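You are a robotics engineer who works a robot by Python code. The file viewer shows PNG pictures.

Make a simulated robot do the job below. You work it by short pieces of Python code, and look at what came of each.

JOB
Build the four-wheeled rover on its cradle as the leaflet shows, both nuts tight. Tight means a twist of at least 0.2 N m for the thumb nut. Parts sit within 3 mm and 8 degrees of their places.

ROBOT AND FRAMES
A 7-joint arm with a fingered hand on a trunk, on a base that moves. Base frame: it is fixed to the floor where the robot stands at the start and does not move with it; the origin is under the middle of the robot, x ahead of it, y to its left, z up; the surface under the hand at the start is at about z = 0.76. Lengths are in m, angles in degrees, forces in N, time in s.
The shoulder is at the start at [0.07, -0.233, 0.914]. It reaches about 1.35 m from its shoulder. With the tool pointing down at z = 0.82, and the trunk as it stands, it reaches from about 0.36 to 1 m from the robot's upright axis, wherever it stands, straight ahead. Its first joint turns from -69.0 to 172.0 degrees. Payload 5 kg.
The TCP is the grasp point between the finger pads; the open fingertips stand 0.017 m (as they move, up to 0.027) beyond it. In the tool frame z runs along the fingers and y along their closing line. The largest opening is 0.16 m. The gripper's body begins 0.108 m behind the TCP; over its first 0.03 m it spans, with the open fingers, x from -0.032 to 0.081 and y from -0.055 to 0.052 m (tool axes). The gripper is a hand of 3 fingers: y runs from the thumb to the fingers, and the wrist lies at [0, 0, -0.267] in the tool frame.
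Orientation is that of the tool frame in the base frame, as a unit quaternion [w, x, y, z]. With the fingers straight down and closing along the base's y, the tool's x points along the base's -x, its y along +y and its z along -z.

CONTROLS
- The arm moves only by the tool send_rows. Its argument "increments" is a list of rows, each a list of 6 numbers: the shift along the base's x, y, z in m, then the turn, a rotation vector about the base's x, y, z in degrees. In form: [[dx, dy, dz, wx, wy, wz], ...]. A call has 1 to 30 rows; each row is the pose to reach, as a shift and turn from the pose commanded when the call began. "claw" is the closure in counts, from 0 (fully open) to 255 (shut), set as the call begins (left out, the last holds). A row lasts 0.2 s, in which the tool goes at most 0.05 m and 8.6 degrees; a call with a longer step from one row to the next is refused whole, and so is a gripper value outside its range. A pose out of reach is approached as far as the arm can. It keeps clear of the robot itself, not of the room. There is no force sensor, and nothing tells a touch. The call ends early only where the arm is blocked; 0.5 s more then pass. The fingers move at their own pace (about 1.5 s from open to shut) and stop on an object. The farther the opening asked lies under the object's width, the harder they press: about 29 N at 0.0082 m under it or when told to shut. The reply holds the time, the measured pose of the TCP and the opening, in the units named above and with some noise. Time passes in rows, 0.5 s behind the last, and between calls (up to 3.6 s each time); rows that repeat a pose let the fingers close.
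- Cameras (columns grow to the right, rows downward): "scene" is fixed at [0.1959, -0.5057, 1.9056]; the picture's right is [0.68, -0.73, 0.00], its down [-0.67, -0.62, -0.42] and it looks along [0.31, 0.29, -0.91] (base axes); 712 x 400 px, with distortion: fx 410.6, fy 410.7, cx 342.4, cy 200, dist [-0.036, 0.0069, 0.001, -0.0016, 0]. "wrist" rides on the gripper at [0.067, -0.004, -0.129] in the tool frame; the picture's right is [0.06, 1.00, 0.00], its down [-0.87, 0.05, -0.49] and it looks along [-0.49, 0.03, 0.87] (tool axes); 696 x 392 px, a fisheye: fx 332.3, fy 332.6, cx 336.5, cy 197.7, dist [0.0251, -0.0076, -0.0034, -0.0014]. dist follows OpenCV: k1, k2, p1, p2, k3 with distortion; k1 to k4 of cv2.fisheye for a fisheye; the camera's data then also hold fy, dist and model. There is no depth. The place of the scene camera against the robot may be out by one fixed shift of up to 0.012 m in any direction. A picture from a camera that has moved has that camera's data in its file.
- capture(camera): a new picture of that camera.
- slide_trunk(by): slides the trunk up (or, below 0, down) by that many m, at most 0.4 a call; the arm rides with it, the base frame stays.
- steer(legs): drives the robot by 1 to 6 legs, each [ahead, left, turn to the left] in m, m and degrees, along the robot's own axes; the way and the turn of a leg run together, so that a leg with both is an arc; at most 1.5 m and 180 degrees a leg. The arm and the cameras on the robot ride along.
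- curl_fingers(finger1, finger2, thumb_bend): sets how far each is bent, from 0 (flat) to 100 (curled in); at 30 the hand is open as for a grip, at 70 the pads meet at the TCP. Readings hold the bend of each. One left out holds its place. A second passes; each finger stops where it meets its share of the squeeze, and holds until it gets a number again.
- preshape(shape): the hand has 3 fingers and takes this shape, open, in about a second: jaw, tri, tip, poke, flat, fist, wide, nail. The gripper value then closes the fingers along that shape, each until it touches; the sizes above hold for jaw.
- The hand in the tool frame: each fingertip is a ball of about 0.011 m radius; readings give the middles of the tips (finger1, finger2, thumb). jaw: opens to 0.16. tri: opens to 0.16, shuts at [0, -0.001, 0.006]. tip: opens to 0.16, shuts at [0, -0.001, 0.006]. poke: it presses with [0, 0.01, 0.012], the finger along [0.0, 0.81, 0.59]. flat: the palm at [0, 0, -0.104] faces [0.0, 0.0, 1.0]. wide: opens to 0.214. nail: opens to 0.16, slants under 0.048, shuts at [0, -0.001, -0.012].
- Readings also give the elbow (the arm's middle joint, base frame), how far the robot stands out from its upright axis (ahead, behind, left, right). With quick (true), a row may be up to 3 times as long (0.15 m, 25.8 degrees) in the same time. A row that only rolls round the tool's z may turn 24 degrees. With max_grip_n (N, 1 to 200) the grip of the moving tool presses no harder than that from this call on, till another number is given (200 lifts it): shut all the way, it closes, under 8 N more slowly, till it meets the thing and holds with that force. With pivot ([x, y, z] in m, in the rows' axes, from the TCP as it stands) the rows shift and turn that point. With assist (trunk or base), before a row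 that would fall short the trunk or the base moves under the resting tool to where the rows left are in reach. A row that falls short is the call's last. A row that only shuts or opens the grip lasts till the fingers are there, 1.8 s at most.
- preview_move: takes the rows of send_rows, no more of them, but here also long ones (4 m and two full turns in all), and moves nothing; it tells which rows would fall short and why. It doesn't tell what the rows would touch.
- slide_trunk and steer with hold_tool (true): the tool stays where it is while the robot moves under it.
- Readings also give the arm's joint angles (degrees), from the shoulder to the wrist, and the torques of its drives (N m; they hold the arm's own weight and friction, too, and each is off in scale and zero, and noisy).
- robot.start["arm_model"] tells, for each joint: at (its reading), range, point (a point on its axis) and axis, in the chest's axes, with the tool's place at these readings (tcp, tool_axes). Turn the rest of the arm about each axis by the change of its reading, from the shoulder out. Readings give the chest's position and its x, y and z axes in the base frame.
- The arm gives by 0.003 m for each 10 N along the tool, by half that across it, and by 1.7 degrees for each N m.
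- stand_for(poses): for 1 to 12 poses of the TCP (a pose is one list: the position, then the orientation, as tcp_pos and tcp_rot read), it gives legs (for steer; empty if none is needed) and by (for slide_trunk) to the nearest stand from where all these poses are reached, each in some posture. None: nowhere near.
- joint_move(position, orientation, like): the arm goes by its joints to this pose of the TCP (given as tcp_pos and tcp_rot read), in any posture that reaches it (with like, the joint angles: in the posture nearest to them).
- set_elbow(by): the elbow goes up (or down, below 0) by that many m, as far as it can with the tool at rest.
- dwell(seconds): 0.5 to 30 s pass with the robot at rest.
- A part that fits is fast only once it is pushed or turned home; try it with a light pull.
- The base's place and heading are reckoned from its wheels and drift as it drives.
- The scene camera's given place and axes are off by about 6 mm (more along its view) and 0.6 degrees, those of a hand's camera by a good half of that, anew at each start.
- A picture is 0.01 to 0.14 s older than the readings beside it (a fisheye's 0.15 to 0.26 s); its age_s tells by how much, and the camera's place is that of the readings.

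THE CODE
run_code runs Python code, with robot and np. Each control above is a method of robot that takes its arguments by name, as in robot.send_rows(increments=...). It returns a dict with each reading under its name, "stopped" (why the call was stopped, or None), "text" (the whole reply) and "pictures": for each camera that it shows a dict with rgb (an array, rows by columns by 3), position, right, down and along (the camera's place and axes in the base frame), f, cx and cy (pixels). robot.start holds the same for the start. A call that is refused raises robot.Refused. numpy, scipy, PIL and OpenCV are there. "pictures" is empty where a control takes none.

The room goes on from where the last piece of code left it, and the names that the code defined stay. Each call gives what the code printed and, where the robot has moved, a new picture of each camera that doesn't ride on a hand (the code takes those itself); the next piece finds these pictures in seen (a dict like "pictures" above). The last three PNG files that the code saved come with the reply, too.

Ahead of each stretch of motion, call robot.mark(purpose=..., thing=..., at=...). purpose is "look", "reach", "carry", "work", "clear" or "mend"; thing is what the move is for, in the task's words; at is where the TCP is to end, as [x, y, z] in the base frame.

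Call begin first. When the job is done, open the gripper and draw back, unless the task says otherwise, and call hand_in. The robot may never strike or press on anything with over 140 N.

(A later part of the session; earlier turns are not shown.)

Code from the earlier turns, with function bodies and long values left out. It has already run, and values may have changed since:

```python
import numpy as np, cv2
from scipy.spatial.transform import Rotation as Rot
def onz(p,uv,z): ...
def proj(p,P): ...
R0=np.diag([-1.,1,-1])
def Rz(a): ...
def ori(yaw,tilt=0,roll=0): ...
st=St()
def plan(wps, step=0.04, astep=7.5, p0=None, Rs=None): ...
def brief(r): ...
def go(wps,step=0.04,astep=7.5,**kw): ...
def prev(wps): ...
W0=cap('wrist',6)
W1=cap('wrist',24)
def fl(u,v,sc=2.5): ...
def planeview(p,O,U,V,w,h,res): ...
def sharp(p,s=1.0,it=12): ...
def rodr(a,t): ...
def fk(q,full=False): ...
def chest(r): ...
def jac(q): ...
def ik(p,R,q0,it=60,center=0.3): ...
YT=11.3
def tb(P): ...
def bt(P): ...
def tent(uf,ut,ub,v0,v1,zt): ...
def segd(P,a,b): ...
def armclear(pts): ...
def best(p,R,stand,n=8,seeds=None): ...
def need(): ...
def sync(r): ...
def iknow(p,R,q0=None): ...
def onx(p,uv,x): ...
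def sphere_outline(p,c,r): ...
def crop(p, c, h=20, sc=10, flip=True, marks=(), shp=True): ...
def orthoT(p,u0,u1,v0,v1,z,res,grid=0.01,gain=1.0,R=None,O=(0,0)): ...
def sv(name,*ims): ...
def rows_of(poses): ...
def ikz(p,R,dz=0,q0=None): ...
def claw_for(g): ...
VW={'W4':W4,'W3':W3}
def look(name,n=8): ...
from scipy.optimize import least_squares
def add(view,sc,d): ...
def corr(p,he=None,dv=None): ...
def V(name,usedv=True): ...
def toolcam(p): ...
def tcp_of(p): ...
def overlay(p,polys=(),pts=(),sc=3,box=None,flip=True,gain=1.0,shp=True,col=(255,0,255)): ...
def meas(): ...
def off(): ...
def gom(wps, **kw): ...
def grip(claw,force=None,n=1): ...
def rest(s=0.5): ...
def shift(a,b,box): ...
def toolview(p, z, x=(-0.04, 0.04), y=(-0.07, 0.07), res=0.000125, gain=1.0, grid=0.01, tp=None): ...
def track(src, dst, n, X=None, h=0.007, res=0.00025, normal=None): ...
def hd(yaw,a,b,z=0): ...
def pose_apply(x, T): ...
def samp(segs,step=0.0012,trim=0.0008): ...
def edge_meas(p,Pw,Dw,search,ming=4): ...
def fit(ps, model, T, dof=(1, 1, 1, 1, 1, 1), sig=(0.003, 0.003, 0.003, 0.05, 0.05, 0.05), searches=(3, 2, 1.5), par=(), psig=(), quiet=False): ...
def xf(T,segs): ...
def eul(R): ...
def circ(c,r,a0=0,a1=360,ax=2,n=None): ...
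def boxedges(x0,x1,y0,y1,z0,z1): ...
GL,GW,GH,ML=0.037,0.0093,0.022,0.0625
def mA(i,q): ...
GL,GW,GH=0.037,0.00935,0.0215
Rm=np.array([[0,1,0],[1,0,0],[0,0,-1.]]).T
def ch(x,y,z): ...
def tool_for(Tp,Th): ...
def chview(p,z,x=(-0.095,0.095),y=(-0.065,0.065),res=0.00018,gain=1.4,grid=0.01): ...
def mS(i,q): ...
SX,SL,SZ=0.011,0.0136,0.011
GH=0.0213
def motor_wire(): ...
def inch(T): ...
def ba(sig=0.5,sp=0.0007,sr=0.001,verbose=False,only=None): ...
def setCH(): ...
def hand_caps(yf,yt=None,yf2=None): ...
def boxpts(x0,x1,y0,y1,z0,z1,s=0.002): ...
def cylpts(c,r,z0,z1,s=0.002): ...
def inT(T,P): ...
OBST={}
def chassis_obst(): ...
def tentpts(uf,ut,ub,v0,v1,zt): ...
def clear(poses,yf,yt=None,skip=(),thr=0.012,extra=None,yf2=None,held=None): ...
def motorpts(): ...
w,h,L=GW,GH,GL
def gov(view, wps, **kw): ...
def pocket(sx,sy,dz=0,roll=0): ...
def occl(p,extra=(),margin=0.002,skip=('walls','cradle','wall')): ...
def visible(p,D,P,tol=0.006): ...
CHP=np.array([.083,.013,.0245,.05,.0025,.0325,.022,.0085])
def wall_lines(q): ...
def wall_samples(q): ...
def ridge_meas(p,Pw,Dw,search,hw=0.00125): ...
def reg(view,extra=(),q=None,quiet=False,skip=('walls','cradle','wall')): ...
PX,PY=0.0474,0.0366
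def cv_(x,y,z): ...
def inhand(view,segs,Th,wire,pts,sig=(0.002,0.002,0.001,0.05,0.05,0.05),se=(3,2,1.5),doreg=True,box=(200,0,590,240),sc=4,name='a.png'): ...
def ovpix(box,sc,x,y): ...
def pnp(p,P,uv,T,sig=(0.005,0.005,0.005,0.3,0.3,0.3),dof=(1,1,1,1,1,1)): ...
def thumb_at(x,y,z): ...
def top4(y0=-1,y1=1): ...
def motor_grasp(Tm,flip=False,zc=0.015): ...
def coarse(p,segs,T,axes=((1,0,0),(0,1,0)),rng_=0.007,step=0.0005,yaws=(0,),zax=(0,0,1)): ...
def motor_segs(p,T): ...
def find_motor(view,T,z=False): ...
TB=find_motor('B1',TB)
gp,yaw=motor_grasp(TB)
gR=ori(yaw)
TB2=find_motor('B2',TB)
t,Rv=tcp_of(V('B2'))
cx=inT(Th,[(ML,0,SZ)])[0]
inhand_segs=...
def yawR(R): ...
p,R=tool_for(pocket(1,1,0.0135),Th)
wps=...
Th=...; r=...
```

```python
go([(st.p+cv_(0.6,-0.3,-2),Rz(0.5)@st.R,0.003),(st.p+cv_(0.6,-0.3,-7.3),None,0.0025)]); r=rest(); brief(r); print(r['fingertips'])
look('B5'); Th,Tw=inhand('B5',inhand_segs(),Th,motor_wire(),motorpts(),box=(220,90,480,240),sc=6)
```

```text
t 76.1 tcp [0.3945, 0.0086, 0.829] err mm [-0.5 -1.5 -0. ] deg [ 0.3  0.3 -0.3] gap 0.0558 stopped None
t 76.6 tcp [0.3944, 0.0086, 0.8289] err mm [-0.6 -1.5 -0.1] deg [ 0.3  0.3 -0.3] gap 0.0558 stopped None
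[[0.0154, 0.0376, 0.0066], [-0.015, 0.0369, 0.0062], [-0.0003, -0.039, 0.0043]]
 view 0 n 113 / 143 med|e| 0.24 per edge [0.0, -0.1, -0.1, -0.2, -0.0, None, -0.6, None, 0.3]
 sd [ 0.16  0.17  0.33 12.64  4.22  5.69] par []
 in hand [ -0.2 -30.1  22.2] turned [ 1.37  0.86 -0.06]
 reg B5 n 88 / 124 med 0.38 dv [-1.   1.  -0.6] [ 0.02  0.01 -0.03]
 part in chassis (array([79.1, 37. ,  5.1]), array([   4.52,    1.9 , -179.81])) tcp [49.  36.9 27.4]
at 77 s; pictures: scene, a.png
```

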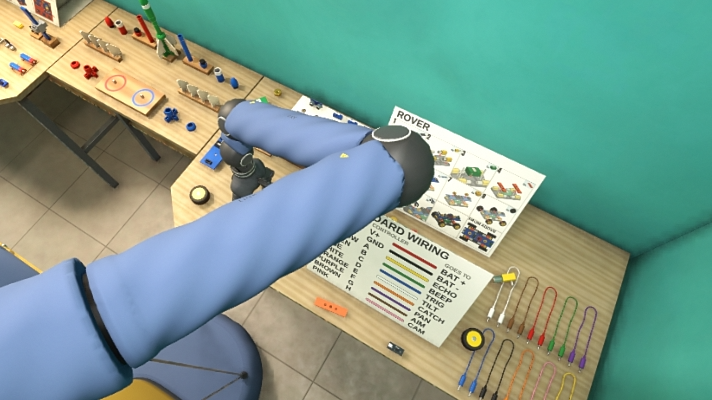

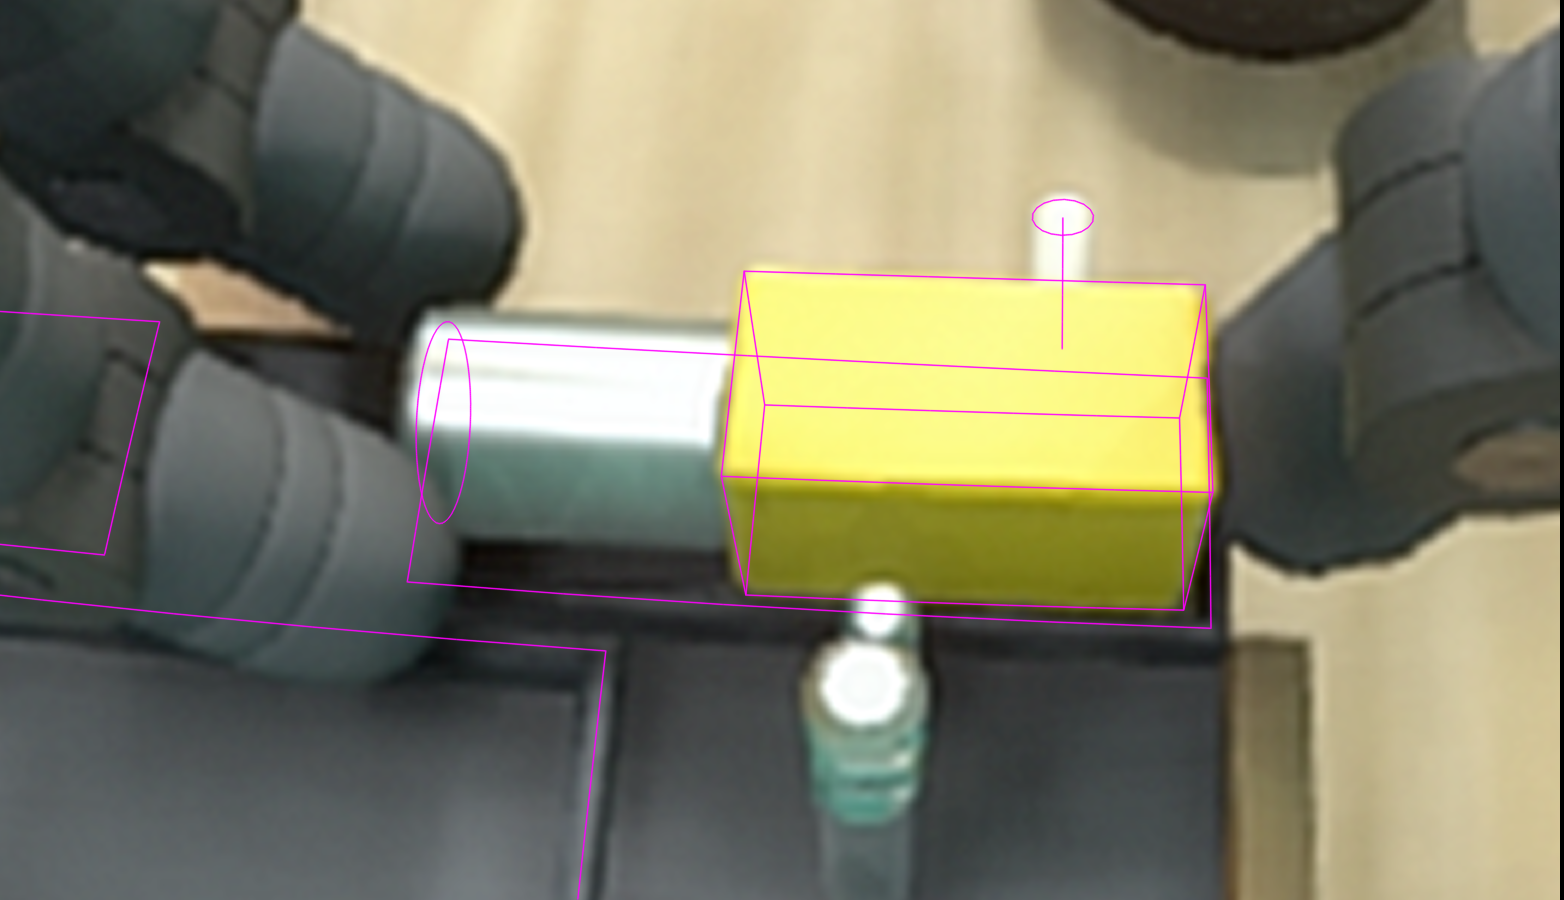

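```python
go([(st.p+cv_(-0.2,0,-1.0),None,0.003)],quiet=True)
robot.mark(purpose='clear',thing='second motor',at=[float(x) for x in st.p+[0,0,0.03]])
grip(claw_for(0.072))
go([(st.p+cv_(0,0,10),None,0.005),(st.p+cv_(0,0,30),None,0.012)]); r=rest()
look('B6'); reg('B6',[inT(pocket(1,1),motorpts())])
Tq=fit(V('B6'),top4(),pocket(1,1),dof=(1,1,1,0,0,1),searches=(2,1.5)); print(inch(Tq))
sv('a.png',overlay(V('B6'),xf(pocket(1,1),motor_wire())+xf(pocket(-1,-1),motor_wire()),sc=3.6,box=(200,0,640,220),gain=1.3))
```

```text
t 78.3 tcp [0.3948, 0.0085, 0.8295] err mm [-0.  -1.6  1.5] deg [ 0.1  0.5 -0.3] gap 0.0725 stopped None
   tips [[0.0159, 0.0483, 0.006], [-0.0153, 0.0459, 0.0077], [-0.0007, -0.0478, 0.0056]] bend [51.0, 52.0, 52.0]
t 79.6 tcp [0.3933, 0.0098, 0.8582] err mm [-1.5 -0.3  0.2] deg [ 0.4  0.1 -0.4] gap 0.0721 stopped None
 reg B6 n 92 / 141 med 0.36 dv [-1.2  1.   1.1] [ 0.03  0.03 -0.03]
 view 0 n 87 / 90 med|e| 0.15 per edge [0.1, -0.1, -0.0, 0.0]
 sd [0.07 0.2  0.46 3.82] par []
(array([79.1, 37.4,  0.4]), array([   0.  ,    0.  , -179.68]))
at 80 s; pictures: scene, a.png
```

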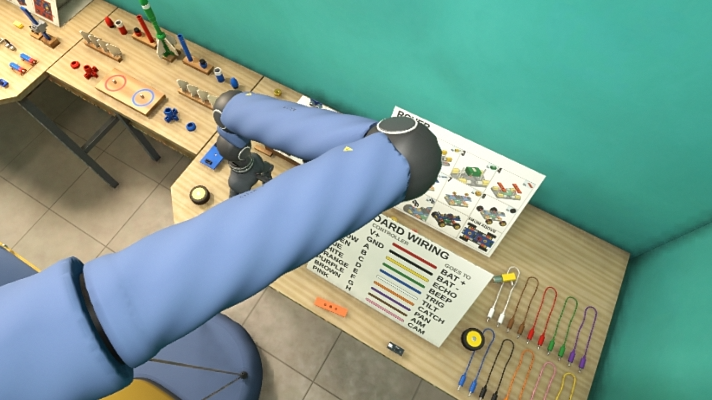

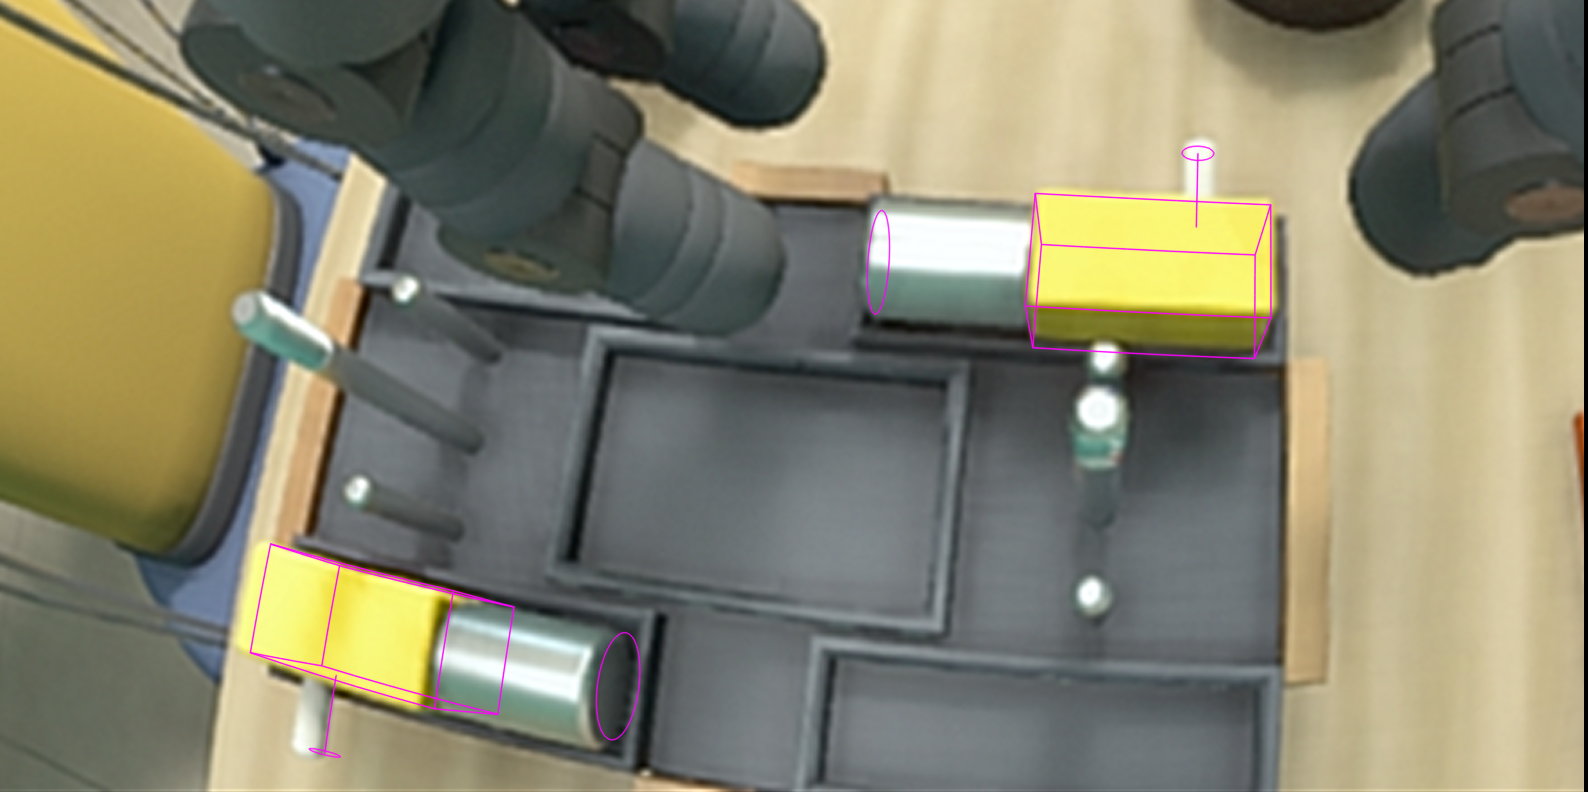

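```python
reg('A16')
OBST['motFL']=inT(pocket(1,1),motorpts())
T0=coarse(V('B6'),top4(),pocket(-1,-1),yaws=(0,))
Tq=fit([V('B6'),V('A16')],top4(),(T0[0]+[0,0,0.001],T0[1]),sig=(0.002,0.002,0.003,0.05,0.05,0.03),searches=(3,2,1.5)); print(inch(Tq))
sv('a.png',overlay(V('B6'),xf(Tq,motor_wire())+xf(st.CH,wall_lines(CHP)),sc=8,box=(450,0,590,90),gain=1.3))
sv('b.png',overlay(V('A16'),xf(Tq,motor_wire())+xf(st.CH,wall_lines(CHP)),sc=8,box=(210,85,380,165),gain=1.3))
```

```text
reg A16 n 128 / 163 med 0.37 dv [-1.3  0.2  0.3] [ 0.01  0.04 -0.03]
 view 0 n 88 / 90 med|e| 0.19 per edge [-0.1, -0.1, -0.0, 0.2]
 view 1 n 81 / 90 med|e| 0.23 per edge [0.1, 0.4, 0.1, -0.4]
 sd [ 0.17  0.37  0.2  16.69  6.26  2.78] par []
(array([-78.9, -36. ,   6.3]), array([ 1.2 ,  1.65, -0.89]))
at 80 s; pictures: a.png, b.png
```

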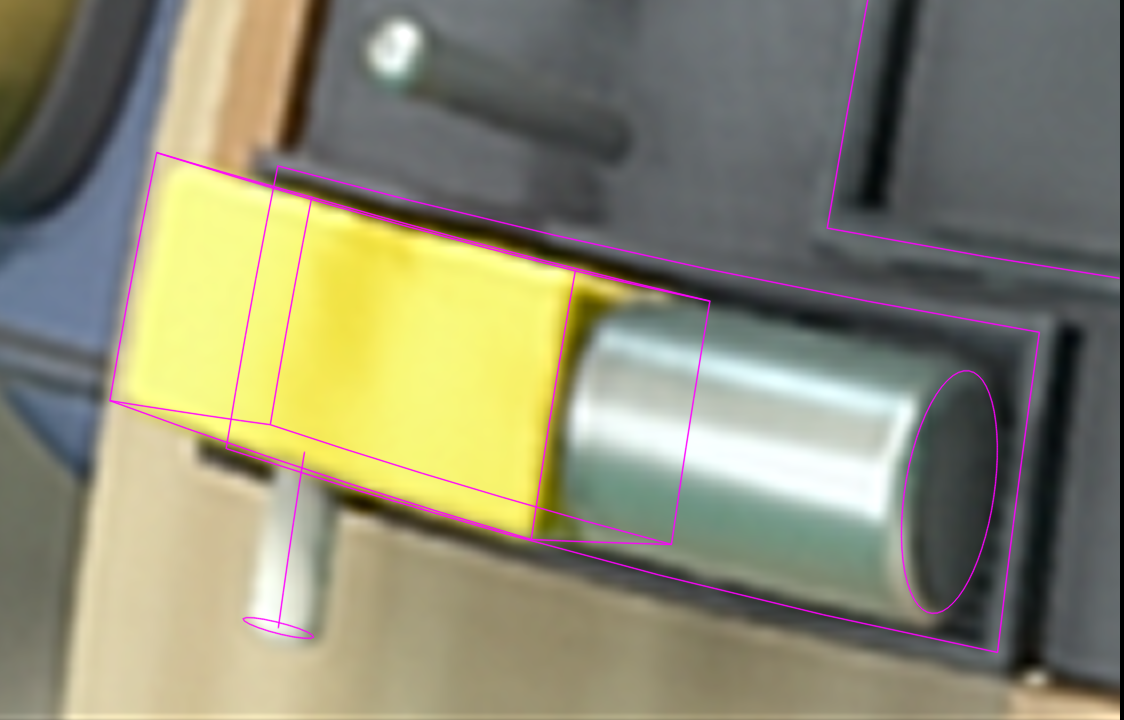

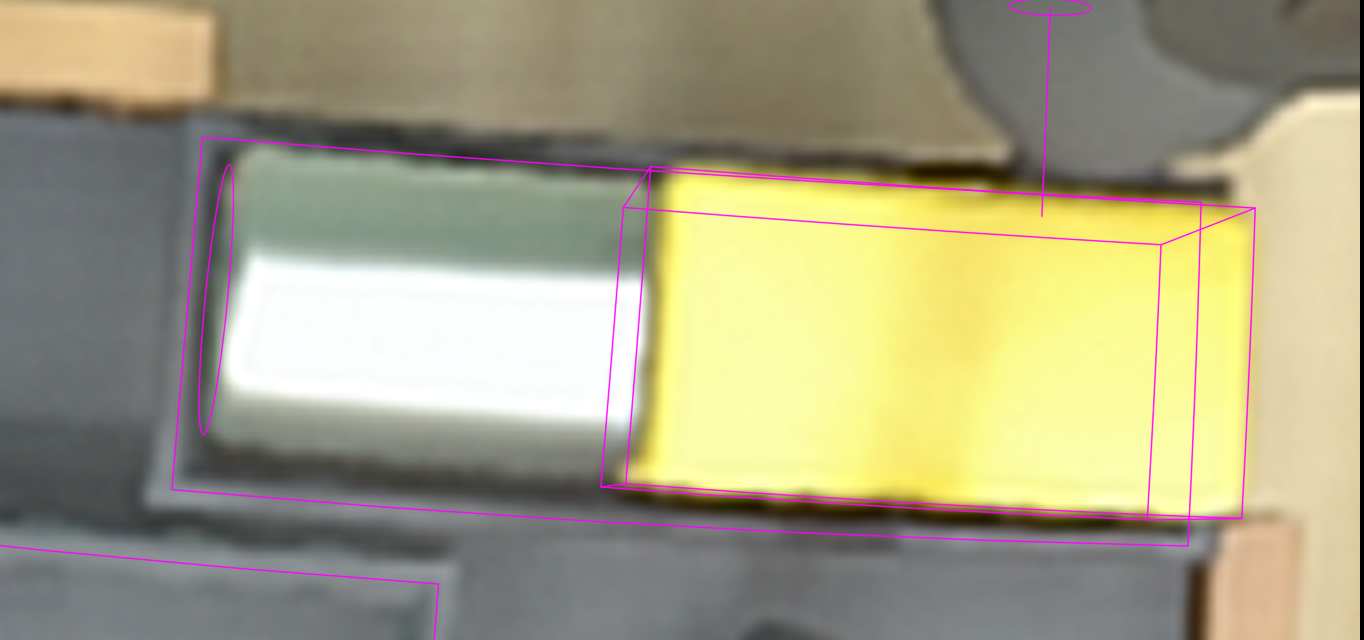

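```python
def reg(view,extra=(),q=None,quiet=False,skip=('walls','cradle','wall'),syaw=0.008,se=(4,3,2,1.6)):
    P,Dd=wall_samples(CHP);Pw=inT(st.CH,P);Dw=Dd@st.CH[1].T
    st.dv[view]=np.zeros(6);p=V(view);vis=visible(p,occl(p,extra,skip=skip),Pw);Pw=Pw[vis];Dw=Dw[vis]
    c=st.CH[0];pos=p['position']
    def DV(x):
        Rr=Rz(np.degrees(x[6]));return np.r_[x[:3]+Rr@(pos-c)-(pos-c),x[3:6]+[0,0,x[6]]]
    x=np.zeros(7);sg=np.array([.0012,.0012,.0008]+[.0012]*3+[syaw])
    for s_ in se:
        m,n,ok=ridge_meas(corr(VW[view],None,DV(x)),Pw,Dw,s_)
        def res(x):
            e=((proj(corr(VW[view],None,DV(x)),Pw)-m)*n).sum(1)[ok]/0.5
            return np.r_[0.5*np.sign(e)*np.sqrt(np.log1p(e*e)),x/sg]
        x=least_squares(res,x,x_scale=sg).x
    st.dv[view]=DV(x);e=((proj(V(view),Pw)-m)*n).sum(1)[ok]
    if not quiet: print(' reg',view,'n',ok.sum(),'/',len(ok),'med',np.round(np.median(np.abs(e)),2),'dv(ch axes)',np.round(st.CH[1].T@x[:3]*1000,1),np.round(np.degrees(x[3:]),2))
    return vis,m,n,ok
for v in ('A10','A11','A13','A14','A15','A16','B1','B4','B5','B6'):
    reg(v,[inT(Tq,motorpts())]+([inT(Tw,motorpts())] if v in('B4','B5') else []),skip=('walls','cradle','wall','motFL') if v!='B6' else ('walls','cradle','wall'))
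def chv_lines(view,z=None,**kw):
    im=chview(V(view),st.CH[0][2]+CHP[7],grid=0,**kw)
    for a,b in wall_lines(CHP): cv2.line(im,(int((0.065-a[1])/0.00018),int((0.095-a[0])/0.00018)),(int((0.065-b[1])/0.00018),int((0.095-b[0])/0.00018)),(255,0,255),1)
    return im
sv('a.png',chv_lines('B6',gain=1.8),chv_lines('A16',gain=1.8))
```

```text
reg A10 n 142 / 186 med 0.21 dv(ch axes) [-0.9  0.5 -0.2] [ 0.    0.02 -0.   -0.22]
 reg A11 n 147 / 172 med 0.21 dv(ch axes) [ 0.5 -0.9  0.1] [-0.01 -0.   -0.   -0.14]
 reg A13 n 106 / 167 med 0.21 dv(ch axes) [-1.   0.2 -0.6] [-0.    0.02 -0.01 -0.28]
 reg A14 n 101 / 166 med 0.35 dv(ch axes) [ 0.2  0.7 -0.1] [ 0.01  0.   -0.   -0.23]
 reg A15 n 98 / 178 med 0.21 dv(ch axes) [-0.2  0.3  0.2] [ 0.    0.01 -0.   -0.15]
 reg A16 n 128 / 150 med 0.39 dv(ch axes) [-1.2  0.6  0.2] [ 0.01  0.02 -0.   -0.19]
 reg B1 n 47 / 67 med 0.41 dv(ch axes) [-1.7 -0.1 -0.4] [-0.01  0.    0.02  0.73]
 reg B4 n 93 / 121 med 0.22 dv(ch axes) [ 0.2  1.2 -0.3] [ 0.01 -0.01 -0.01 -0.1 ]
 reg B5 n 88 / 116 med 0.22 dv(ch axes) [-0.8  1.3 -0.7] [ 0.01 -0.   -0.01 -0.13]
 reg B6 n 90 / 136 med 0.36 dv(ch axes) [-0.9  1.4  0.9] [ 0.02  0.02 -0.01 -0.19]
at 80 s; pictures: a.png
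```

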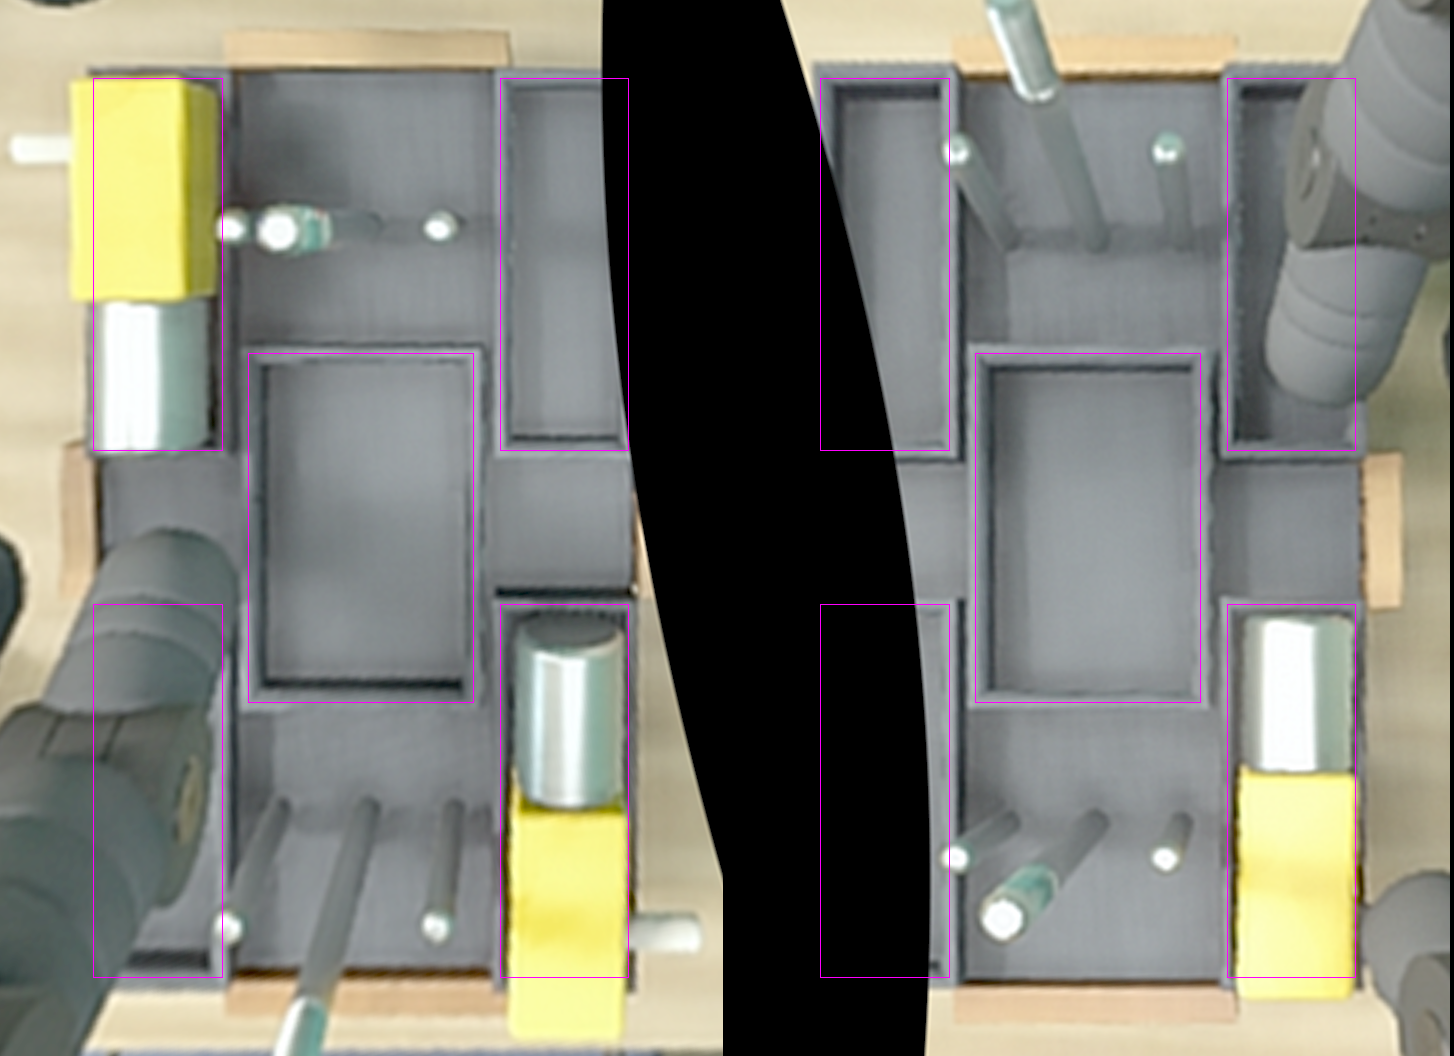

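```python
st.CH=(st.CH[0],Rz(0.18)@st.CH[1]); chassis_obst(); CHP[0]=0.0826
OBST['motNR']=inT(pocket(-1,-1,0.004),motorpts());OBST['motFL']=inT(pocket(1,1),motorpts())
VW['W1']=W1;VW['W0']=W0
def tie(view,obs,sp=0.01,sr=0.01):
    P=np.array([st.X[n] if isinstance(n,str) else n for n,uv in obs]);uv=np.array([uv for n,uv in obs]);sg=np.array([sp,sp,0.002,0.002,0.002,sr])
    s=least_squares(lambda x:np.r_[((proj(corr(VW[view],None,x),P)-uv)/0.5).ravel(),x/sg],np.zeros(6),x_scale=sg);st.dv[view]=s.x
    print(view,np.round(s.x[:3]*1000,1),np.round(np.degrees(s.x[3:]),2),np.round(proj(V(view),P)-uv,1).tolist())
nut2=onz(V('W3'),fl(813,660,2),0.771); sp2=onz(V('W3'),fl(1140,719,2),0.785)
tie('W1',[('CATCH',fl(311,682)),('AIM',fl(238,670)),('BEEP',fl(175,659)),('G',fl(326,594)),('F',fl(290,591)),('E',fl(257,588)),(nut2,fl(696,899)),(sp2,fl(1349,912))])
sv('a.png',orthoT(sharp(V('W1'),0.9,8),0.46,0.66,-0.84,-0.30,0.775,0.00035,0.02))
sv('b.png',orthoT(sharp(V('W3'),0.9,8),0.46,0.66,-0.84,-0.30,0.775,0.00035,0.02))
for n,uv in dict(BL=fl(673,583,2),BR=fl(1141,658,2)).items(): print(n,tb(onz(V('W3'),uv,0.762)))
for n,uv in dict(BL=fl(462,788),BR=fl(1334,790)).items(): print(n,tb(onz(V('W1'),uv,0.762)))
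print(tb(onz(V('A1'),fl(672,55,2.2),0.762)),tb(onz(V('A1'),fl(695,385,2.2),0.762)),tb(onz(V('A1'),fl(710,213,2.2),0.762)))
```

```text
W1 [ 2.9 -0.1 -0.9] [ 0.06 -0.    0.21] [[-0.5, 0.2], [0.2, -0.1], [0.1, 0.1], [-0.1, -0.1], [-0.0, 0.1], [0.7, -0.3], [-0.3, 0.4], [0.2, -0.3]]
BL [ 0.6029222  -0.30170857  0.762     ]
BR [ 0.61049104 -0.72452105  0.762     ]
BL [ 0.60039344 -0.29949968  0.762     ]
BR [ 0.61218566 -0.72526159  0.762     ]
[ 0.49936851 -0.50067296  0.762     ] [ 0.49677109 -0.28613885  0.762     ] [ 0.48608508 -0.37021691  0.762     ]
at 80 s; pictures: a.png, b.png
```

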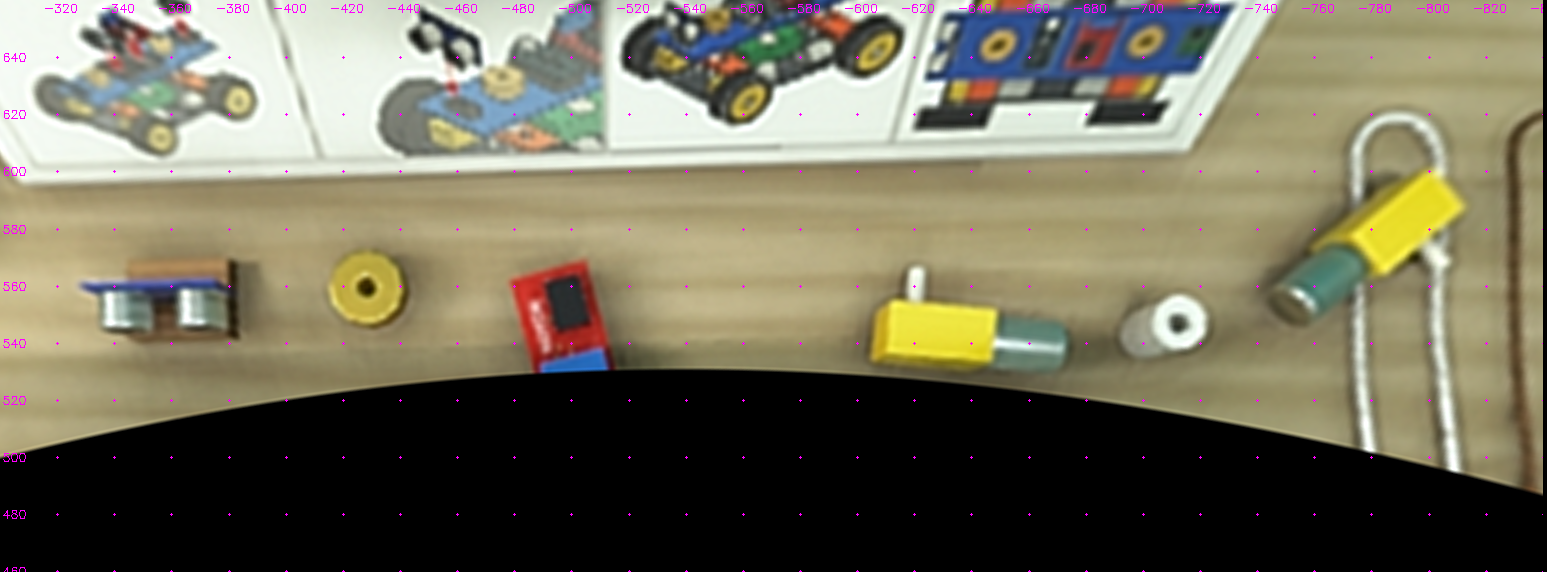

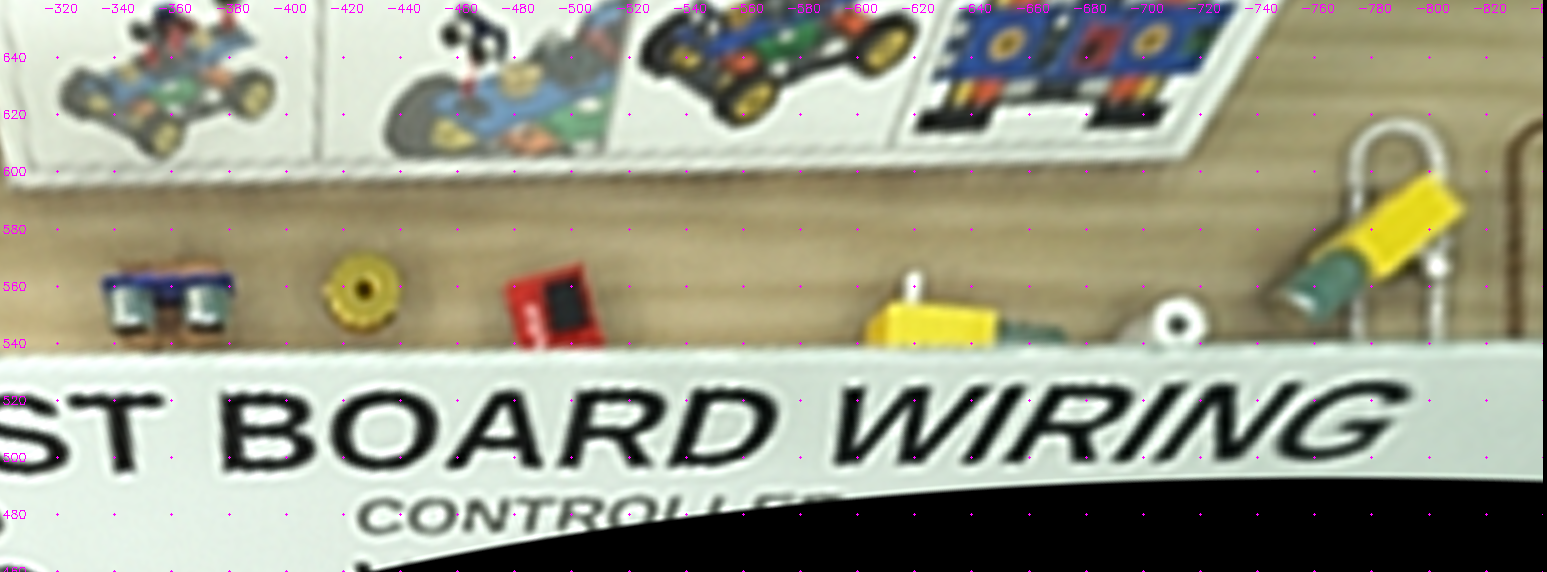

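```python
YC=12.5
def tentp(c0,ub,zt,ut,L=0.425,strut=True):
    # c0: front left foot (table coords)
    R=Rz(YC-YT);P=[]
    for v in np.linspace(0,-L,86):
        for t in np.linspace(0,1,62):
            P.append([ut*t,v,0.76+(zt-0.76)*t])
            if -0.345<v<-0.08: P.append([0.183+(ut*0.9-0.183)*t,v,0.76+(zt-0.76)*0.9*t])
        for t in np.linspace(0,ub,30): P.append([t,v,0.762])
    return bt(np.array(P)@R.T+[c0[0],c0[1],0])
OBST['card']=tentp((0.302,-0.286),0.195,1.029,0.155); OBST['leaflet']=tentp((0.601,-0.299),0.195,1.031,0.152)
OB=np.r_[OBST['card'][::5],OBST['leaflet'][::5]]
TD=coarse(V('W1'),top4(),(bt([0.546,-0.608,0.76]),Rz(YT-95)),yaws=(-4,-2,0,2,4)); TD=fit(V('W1'),top4(),TD,dof=(1,1,0,0,0,1),searches=(1.5,1.2)); print(tb(TD[0]),eul(TD[1]),tb(inT(TD,[(ML,0,SZ)])))
SP2=onz(V('W1'),fl(1349,912),0.786);print(tb(SP2),tb(onz(V('W1'),fl(1330,924),0.76)))
OBST['sp2']=cylpts(SP2,0.009,0.76,0.787)
OBST['red']=bt(boxpts(.525,.568,-.515,-.478,.76,.782))
gp,yaw=motor_grasp(TD);yaw+=360;print(gp,yaw)
for tilt in (0,5,10):
    R=ori(yaw,tilt); print(tilt,ikz(gp,R,0,[90,50,-120,90,-50,0,-130]),ikz(gp+[0,0,0.3],R,0,[110,50,-120,90,-50,0,-130]));clear((gp,R),0.051,thr=0.04)
prev([((0.42,0.0,1.0),ori(120)),((0.55,-0.25,1.1),ori(160)),(gp+[0.02,0,0.3],ori(yaw,5)),(gp,ori(yaw,5))])
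```

```text
view 0 n 89 / 90 med|e| 0.15 per edge [0.2, 0.1, -0.2, -0.1]
 sd [0.14 0.11 6.81] par []
[ 0.54465483 -0.60882523  0.76      ] [  0.     0.   -83.67] [[ 0.53924363 -0.67109054  0.771     ]]
[ 0.54501602 -0.70626005  0.786     ] [ 0.54565758 -0.71003754  0.76      ]
[ 0.65667518 -0.51986837  0.781     ] 186.32999999999998
0 ([73, 56, -117, 68, -49, 5, -157], True, 0.025) ([104, 66, -123, 87, -71, 7, -153], True, 0.216)
  clear: {'card': (11.2, 'f2tip', 0), 'sp2': (-8.4, 'f1tip', 0), 'table': (4.5, 'f1tip', 0)} of 1
5 ([74, 52, -119, 63, -53, 11, -157], True, 0.048) ([106, 62, -128, 83, -72, 13, -154], True, 0.192)
  clear: {'card': (11.6, 'f2tip', 0), 'sp2': (-8.8, 'f1tip', 0), 'table': (3.2, 'f1tip', 0)} of 1
10 ([75, 48, -123, 57, -56, 17, -158], True, 0.07) ([107, 57, -132, 78, -74, 19, -155], True, 0.164)
  clear: {'card': (12.3, 'f2tip', 0), 'leaflet': (28.5, 'cam', 0), 'sp2': (-8.8, 'f1tip', 0), 'table': (2.0, 'f1tip', 0)} of 1
every row is in reach
fingertips at the last pose, as now bent (base frame): [[0.676, -0.566, 0.772], [0.646, -0.568, 0.775], [0.651, -0.473, 0.775]]
at 80 s; pictures: scene
```

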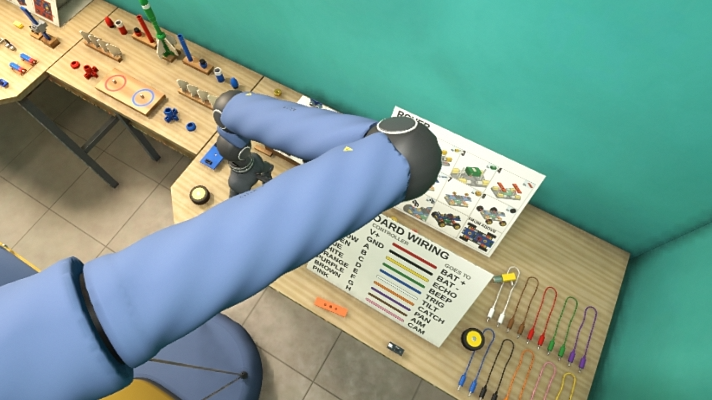

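```python
R=ori(yaw,4)
def tcp_for_tip(P,R,tip): return np.array(P)-R@np.array(tip)
hp=tcp_for_tip(inT(TD,[(0.052,0,0.026)])[0],R,(0,0.046,0.006))
wps=[(bt([0.42,-0.08,0.92]),ori(115)),(bt([0.55,-0.18,0.95]),ori(165,3)),(bt([0.565,-0.35,0.94]),R),(hp+bt([0.008,0.03,0.11]),R),(hp+[0,0,0.035],R,0.025),(hp+[0,0,0.028],R,0.007)]
clear(plan(wps),0.046,thr=0.03)
r=prev(wps+[(hp,R)])
if 'every row' in r['text']:
    robot.mark(purpose='reach',thing='third motor',at=[float(x) for x in hp])
    r=go(wps,astep=8.4); r=rest(); brief(r); print(r['fingertips'],r['joint angles'])
    def armnow():
        c,C=chest(st.last); print('arm clear',round(float(armclear(c+fk(st.last['joint angles'],True)[2]@C.T)),3))
    armnow()
    look('D1'); TD=find_motor('D1',TD); print(tb(TD[0]),eul(TD[1]))
    sv('a.png',overlay(V('D1'),xf(TD,motor_wire()),[SP2],sc=2.3,gain=1.2))
```

```text
clear: {'studs': (23.4, 'f1tip', 0)} of 25
every row is in reach
fingertips at the last pose, as now bent (base frame): [[0.674, -0.543, 0.784], [0.644, -0.545, 0.786], [0.649, -0.45, 0.786]]
t 86.0 tcp [0.6557, -0.4984, 0.8204] err mm [ 1.2 -2.2  0.4] deg [-0.2  0.  -0. ] gap 0.0721 stopped None
t 86.5 tcp [0.6557, -0.4984, 0.8203] err mm [ 1.2 -2.2  0.3] deg [-0.2  0.  -0. ] gap 0.0721 stopped None
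[[0.0159, 0.0474, 0.0068], [-0.0153, 0.0459, 0.0077], [-0.0007, -0.0478, 0.0056]] [81.9, 53.3, -126.2, 70.8, -51.3, 9.6, -151.4]
arm clear 0.044
 view 0 n 108 / 120 med|e| 0.18 per edge [0.2, -0.1, -0.3, 0.1, -0.0]
 sd [0.08 0.06 3.66] par []
[ 0.54195344 -0.60908566  0.76      ] [  0.     0.   -83.77]
at 87 s; pictures: scene, a.png
```

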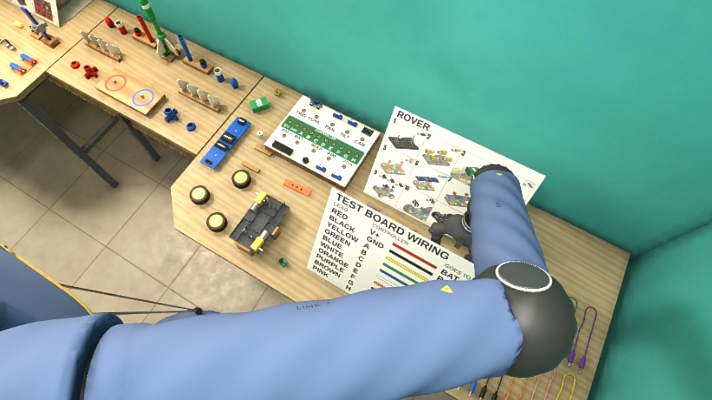

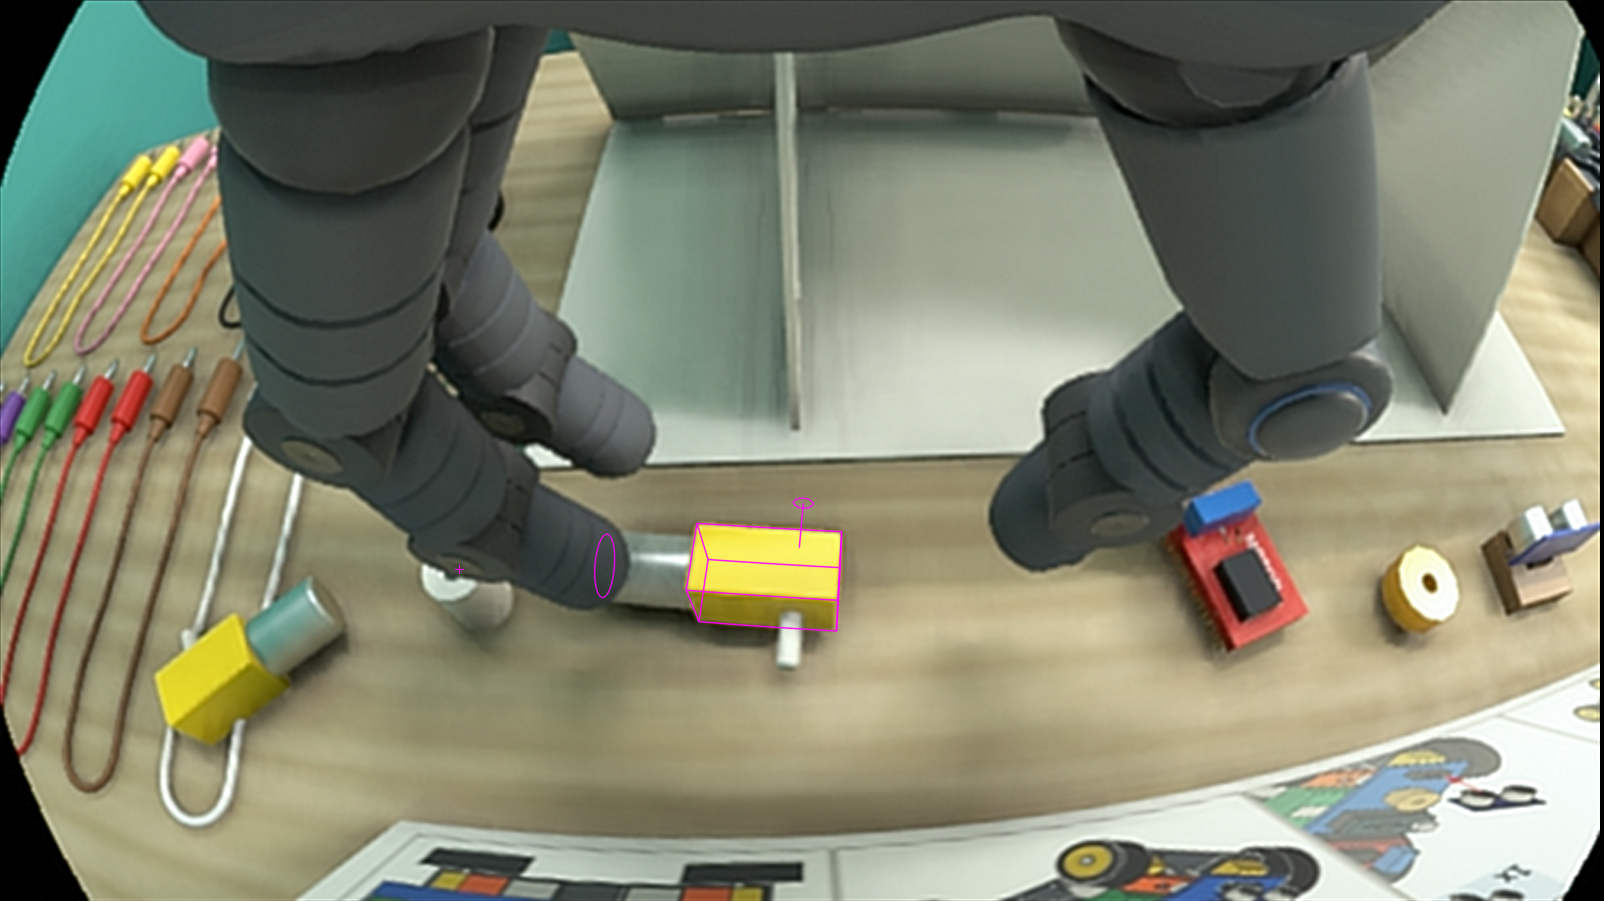

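```python
SIDE=1
def motor_wire(side=None):
    s=SIDE if side is None else side
    return boxedges(0,GL,-GW,GW,0,GH)+[circ((ML,0,SZ),0.0091,ax=0),circ((SX,s*(GW+SL),SZ),0.0027,ax=1),[(SX,s*GW,SZ),(SX,s*(GW+SL),SZ)]]
def motorpts(side=None): 
    sd=SIDE if side is None else side
    c=cylpts((0,0),.0091,GL,ML)[:,[2,0,1]]+[0,0,SZ]; s=cylpts((0,0),.0027,GW,GW+SL)[:,[0,2,1]]*[1,sd,1]+[SX,0,SZ]
    return np.r_[boxpts(0,GL,-GW,GW,0,GH),c,s]
yaw=eul(TD[1])[2]+270; R=ori(yaw,3); tip=(0,0.0466,0.007)
def hp(x,z): return tcp_for_tip(inT(TD,[(x,0,z)])[0],R,tip)
wps=[(hp(0.052,0.045),R,0.008),(hp(0.051,0.026),None,0.007),(hp(0.019,0.026),None,0.007),(hp(0.028,0.031),None,0.008),(hp(0.05,0.048),None,0.012)]
clear(plan(wps),0.0466,thr=0.02)
robot.mark(purpose='work',thing='third motor (draw it clear of the spacer)',at=[float(x) for x in wps[2][0]])
r=gov('D1',wps); r=rest(); brief(r)
look('D2'); TD2=find_motor('D2',(TD[0]+TD[1]@[-0.025,0,0],TD[1])); print(tb(TD2[0]),eul(TD2[1]))
sv('a.png',overlay(V('D2'),xf(TD2,motor_wire()),[SP2],sc=3,box=(100,0,640,260),gain=1.2))
```

```text
clear: {'sp2': (18.3, 'f1mid', 4), 'red': (8.6, 'thtip', 9), 'table': (15.7, 'f1tip', 4)} of 15
t 90.0 tcp [0.6519, -0.4961, 0.8128] err mm [ 1.  -1.8 -1.1] deg [-0.2  0.3 -0.2] gap 0.0716 stopped None
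t 90.5 tcp [0.652, -0.496, 0.8127] err mm [ 1.1 -1.7 -1.2] deg [-0.2  0.3 -0.2] gap 0.0716 stopped None
 view 0 n 85 / 120 med|e| 0.31 per edge [0.2, 0.4, 0.1, -0.0, -0.3]
 sd [0.11 0.07 4.65] par []
[ 0.5422048  -0.58422821  0.76      ] [  0.     0.   -83.57]
at 90 s; pictures: scene, a.png
```

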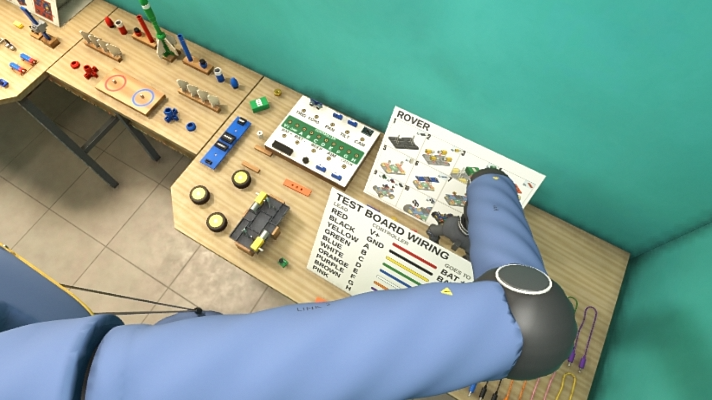

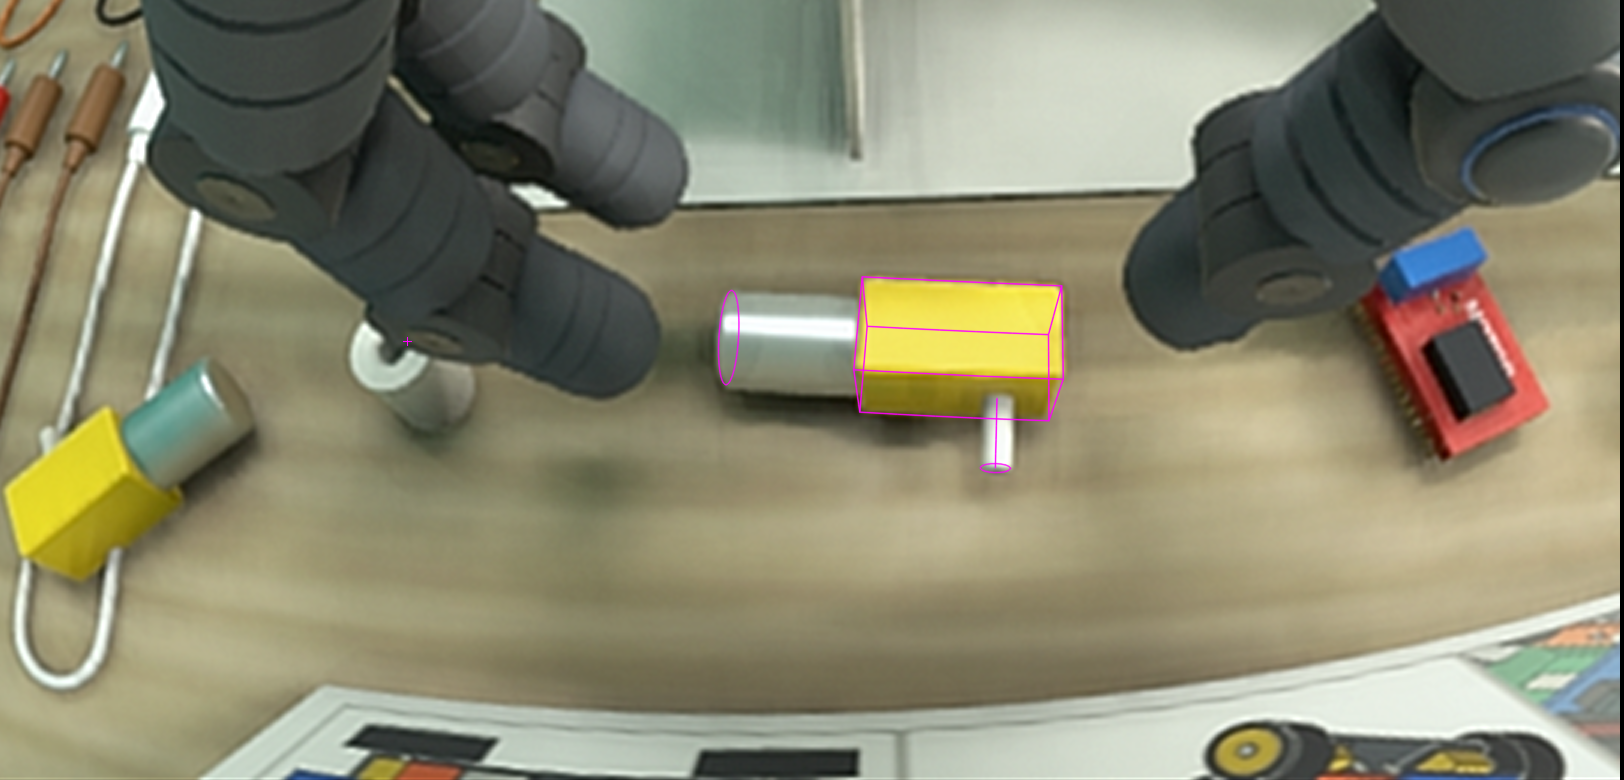

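```python
TD=TD2
gp,yaw=motor_grasp(TD); gR=ori(yaw,2); gp=gp+[0,0,-0.006]-gR[:,2]*0.006
wps=[(gp+[0,0,0.026],gR,0.006),(gp+[0,0,0.022],None,0.004),(gp,None,0.007)]
clear(plan(wps),0.052,thr=0.02,extra={'m':inT(TD,motorpts())})
robot.mark(purpose='reach',thing='third motor',at=[float(x) for x in gp])
gov('D2',wps,claw=claw_for(0.082))
def inhand_segs(side=None):
    s=SIDE if side is None else side
    S=[[(0.002,-w,h),(L,-w,h)],[(L,-w,h),(L,w,h)],[(0.002,w,h),(L,w,h)],[(L+.002,-0.0083,SZ+.004),(ML-.004,-0.0083,SZ+.004)],[(L+.002,0.0083,SZ-.004),(ML-.008,0.0083,SZ-.004)],[(0,w,0.002),(0,w,0.012)]]
    if s<0: S+=[[(0.001,w,0),(L,w,0)],[(SX-.0027,-w-.009,SZ),(SX-.0027,-w-SL+.001,SZ)],[(SX+.0027,-w-.009,SZ),(SX+.0027,-w-SL+.001,SZ)]]
    else: S+=[[(0.016,w,0),(L,w,0)],[(SX-.0027,w+.002,SZ),(SX-.0027,w+SL-.001,SZ)],[(SX+.0027,w+.002,SZ),(SX+.0027,w+SL-.001,SZ)],[(SX-.002,w+SL,SZ-.001),(SX+.002,w+SL,SZ-.001)]]
    return S
def motor_close(view,Tm,lift):
    look(view,4); T2=find_motor(view,Tm); t,Rv=tcp_of(V(view)); Th=(Rv.T@(T2[0]-t),Rv.T@T2[1])
    cx=inT(Th,[(ML,0,SZ)])[0]; print('motor in tool',np.round(Th[0]*1000,1),eul(Th[1]@Rm.T),'can end',np.round(cx*1000,1))
    if abs(cx[0])>0.0018:
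        sv('a.png',overlay(V(view),xf(T2,motor_wire()),sc=6,box=(220,110,460,240),gain=1.2)); return None
    grip(claw_for(0.054),force=12)
    lift()
    look(view+'h',4); T=toolcam(VW[view+'h'])
    Th=coarse(T,inhand_segs(),Th,yaws=(-3,-1.5,0,1.5,3),rng_=0.005)
    Th=fit(T,inhand_segs(),Th,sig=(0.002,0.002,0.001,0.05,0.05,0.05),searches=(2,1.5)); print(np.round(Th[0]*1000,1),eul(Th[1]@Rm.T))
    sv('a.png',overlay(T,xf(Th,motor_wire()),sc=6,box=(220,110,460,240),gain=1.2)); return Th
def lift():
    robot.mark(purpose='carry',thing='third motor to its pocket (far right)',at=[float(x) for x in ch(PX,-PY,0.026)])
    r=go([(st.p+[0,0,0.008],None,0.004),(st.p+bt([0.006,0.005,0.05]),None,0.02)]); print(r['fingertips'])
Th=motor_close('D3',TD,lift)
```

```text
clear: {'card': (10.1, 'f2tip', 6), 'sp2': (7.7, 'f1mid', 6), 'm': (9.8, 'f1tip', 6), 'table': (4.0, 'f1tip', 6)} of 7
t 92.1 tcp [0.6489, -0.4962, 0.7815] err mm [ 0.  -1.6 -1.4] deg [-0.3  0.3 -0.5] gap 0.0811 stopped None
 view 0 n 89 / 120 med|e| 0.22 per edge [0.1, 0.4, 0.3, -0.1, -0.2]
 sd [0.08 0.06 3.67] par []
motor in tool [ -0.3 -29.4  22. ] [-0.03  2.08 -0.91] can end [ 0.2 33.1 11. ]
t 93.6 tcp [0.649, -0.4959, 0.7817] err mm [ 0.1 -1.3 -1.2] deg [-0.2  0.2 -0.4] gap 0.0537 stopped None
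   tips [[0.015, 0.0352, 0.0056], [-0.0153, 0.0402, 0.0055], [-0.0002, -0.0369, 0.0037]] bend [57.0, 55.0, 57.0]
t 95.1 tcp [0.6539, -0.4898, 0.8329] err mm [ 0.1 -1.3  0. ] deg [-0.2  0.2 -0.4] gap 0.0545 stopped None
[[0.0148, 0.0375, 0.006], [-0.0153, 0.0402, 0.0055], [0.0002, -0.0379, 0.0049]]
 view 0 n 127 / 145 med|e| 0.24 per edge [0.3, -0.0, -0.2, -0.1, 0.4, 0.1, -0.2, 0.0, None, 0.3]
 sd [0.17 0.17 0.31 9.72 4.77 4.85] par []
[ -2.1 -28.1  25.1] [0.23 1.67 0.02]
at 95 s; pictures: scene, a.png
```

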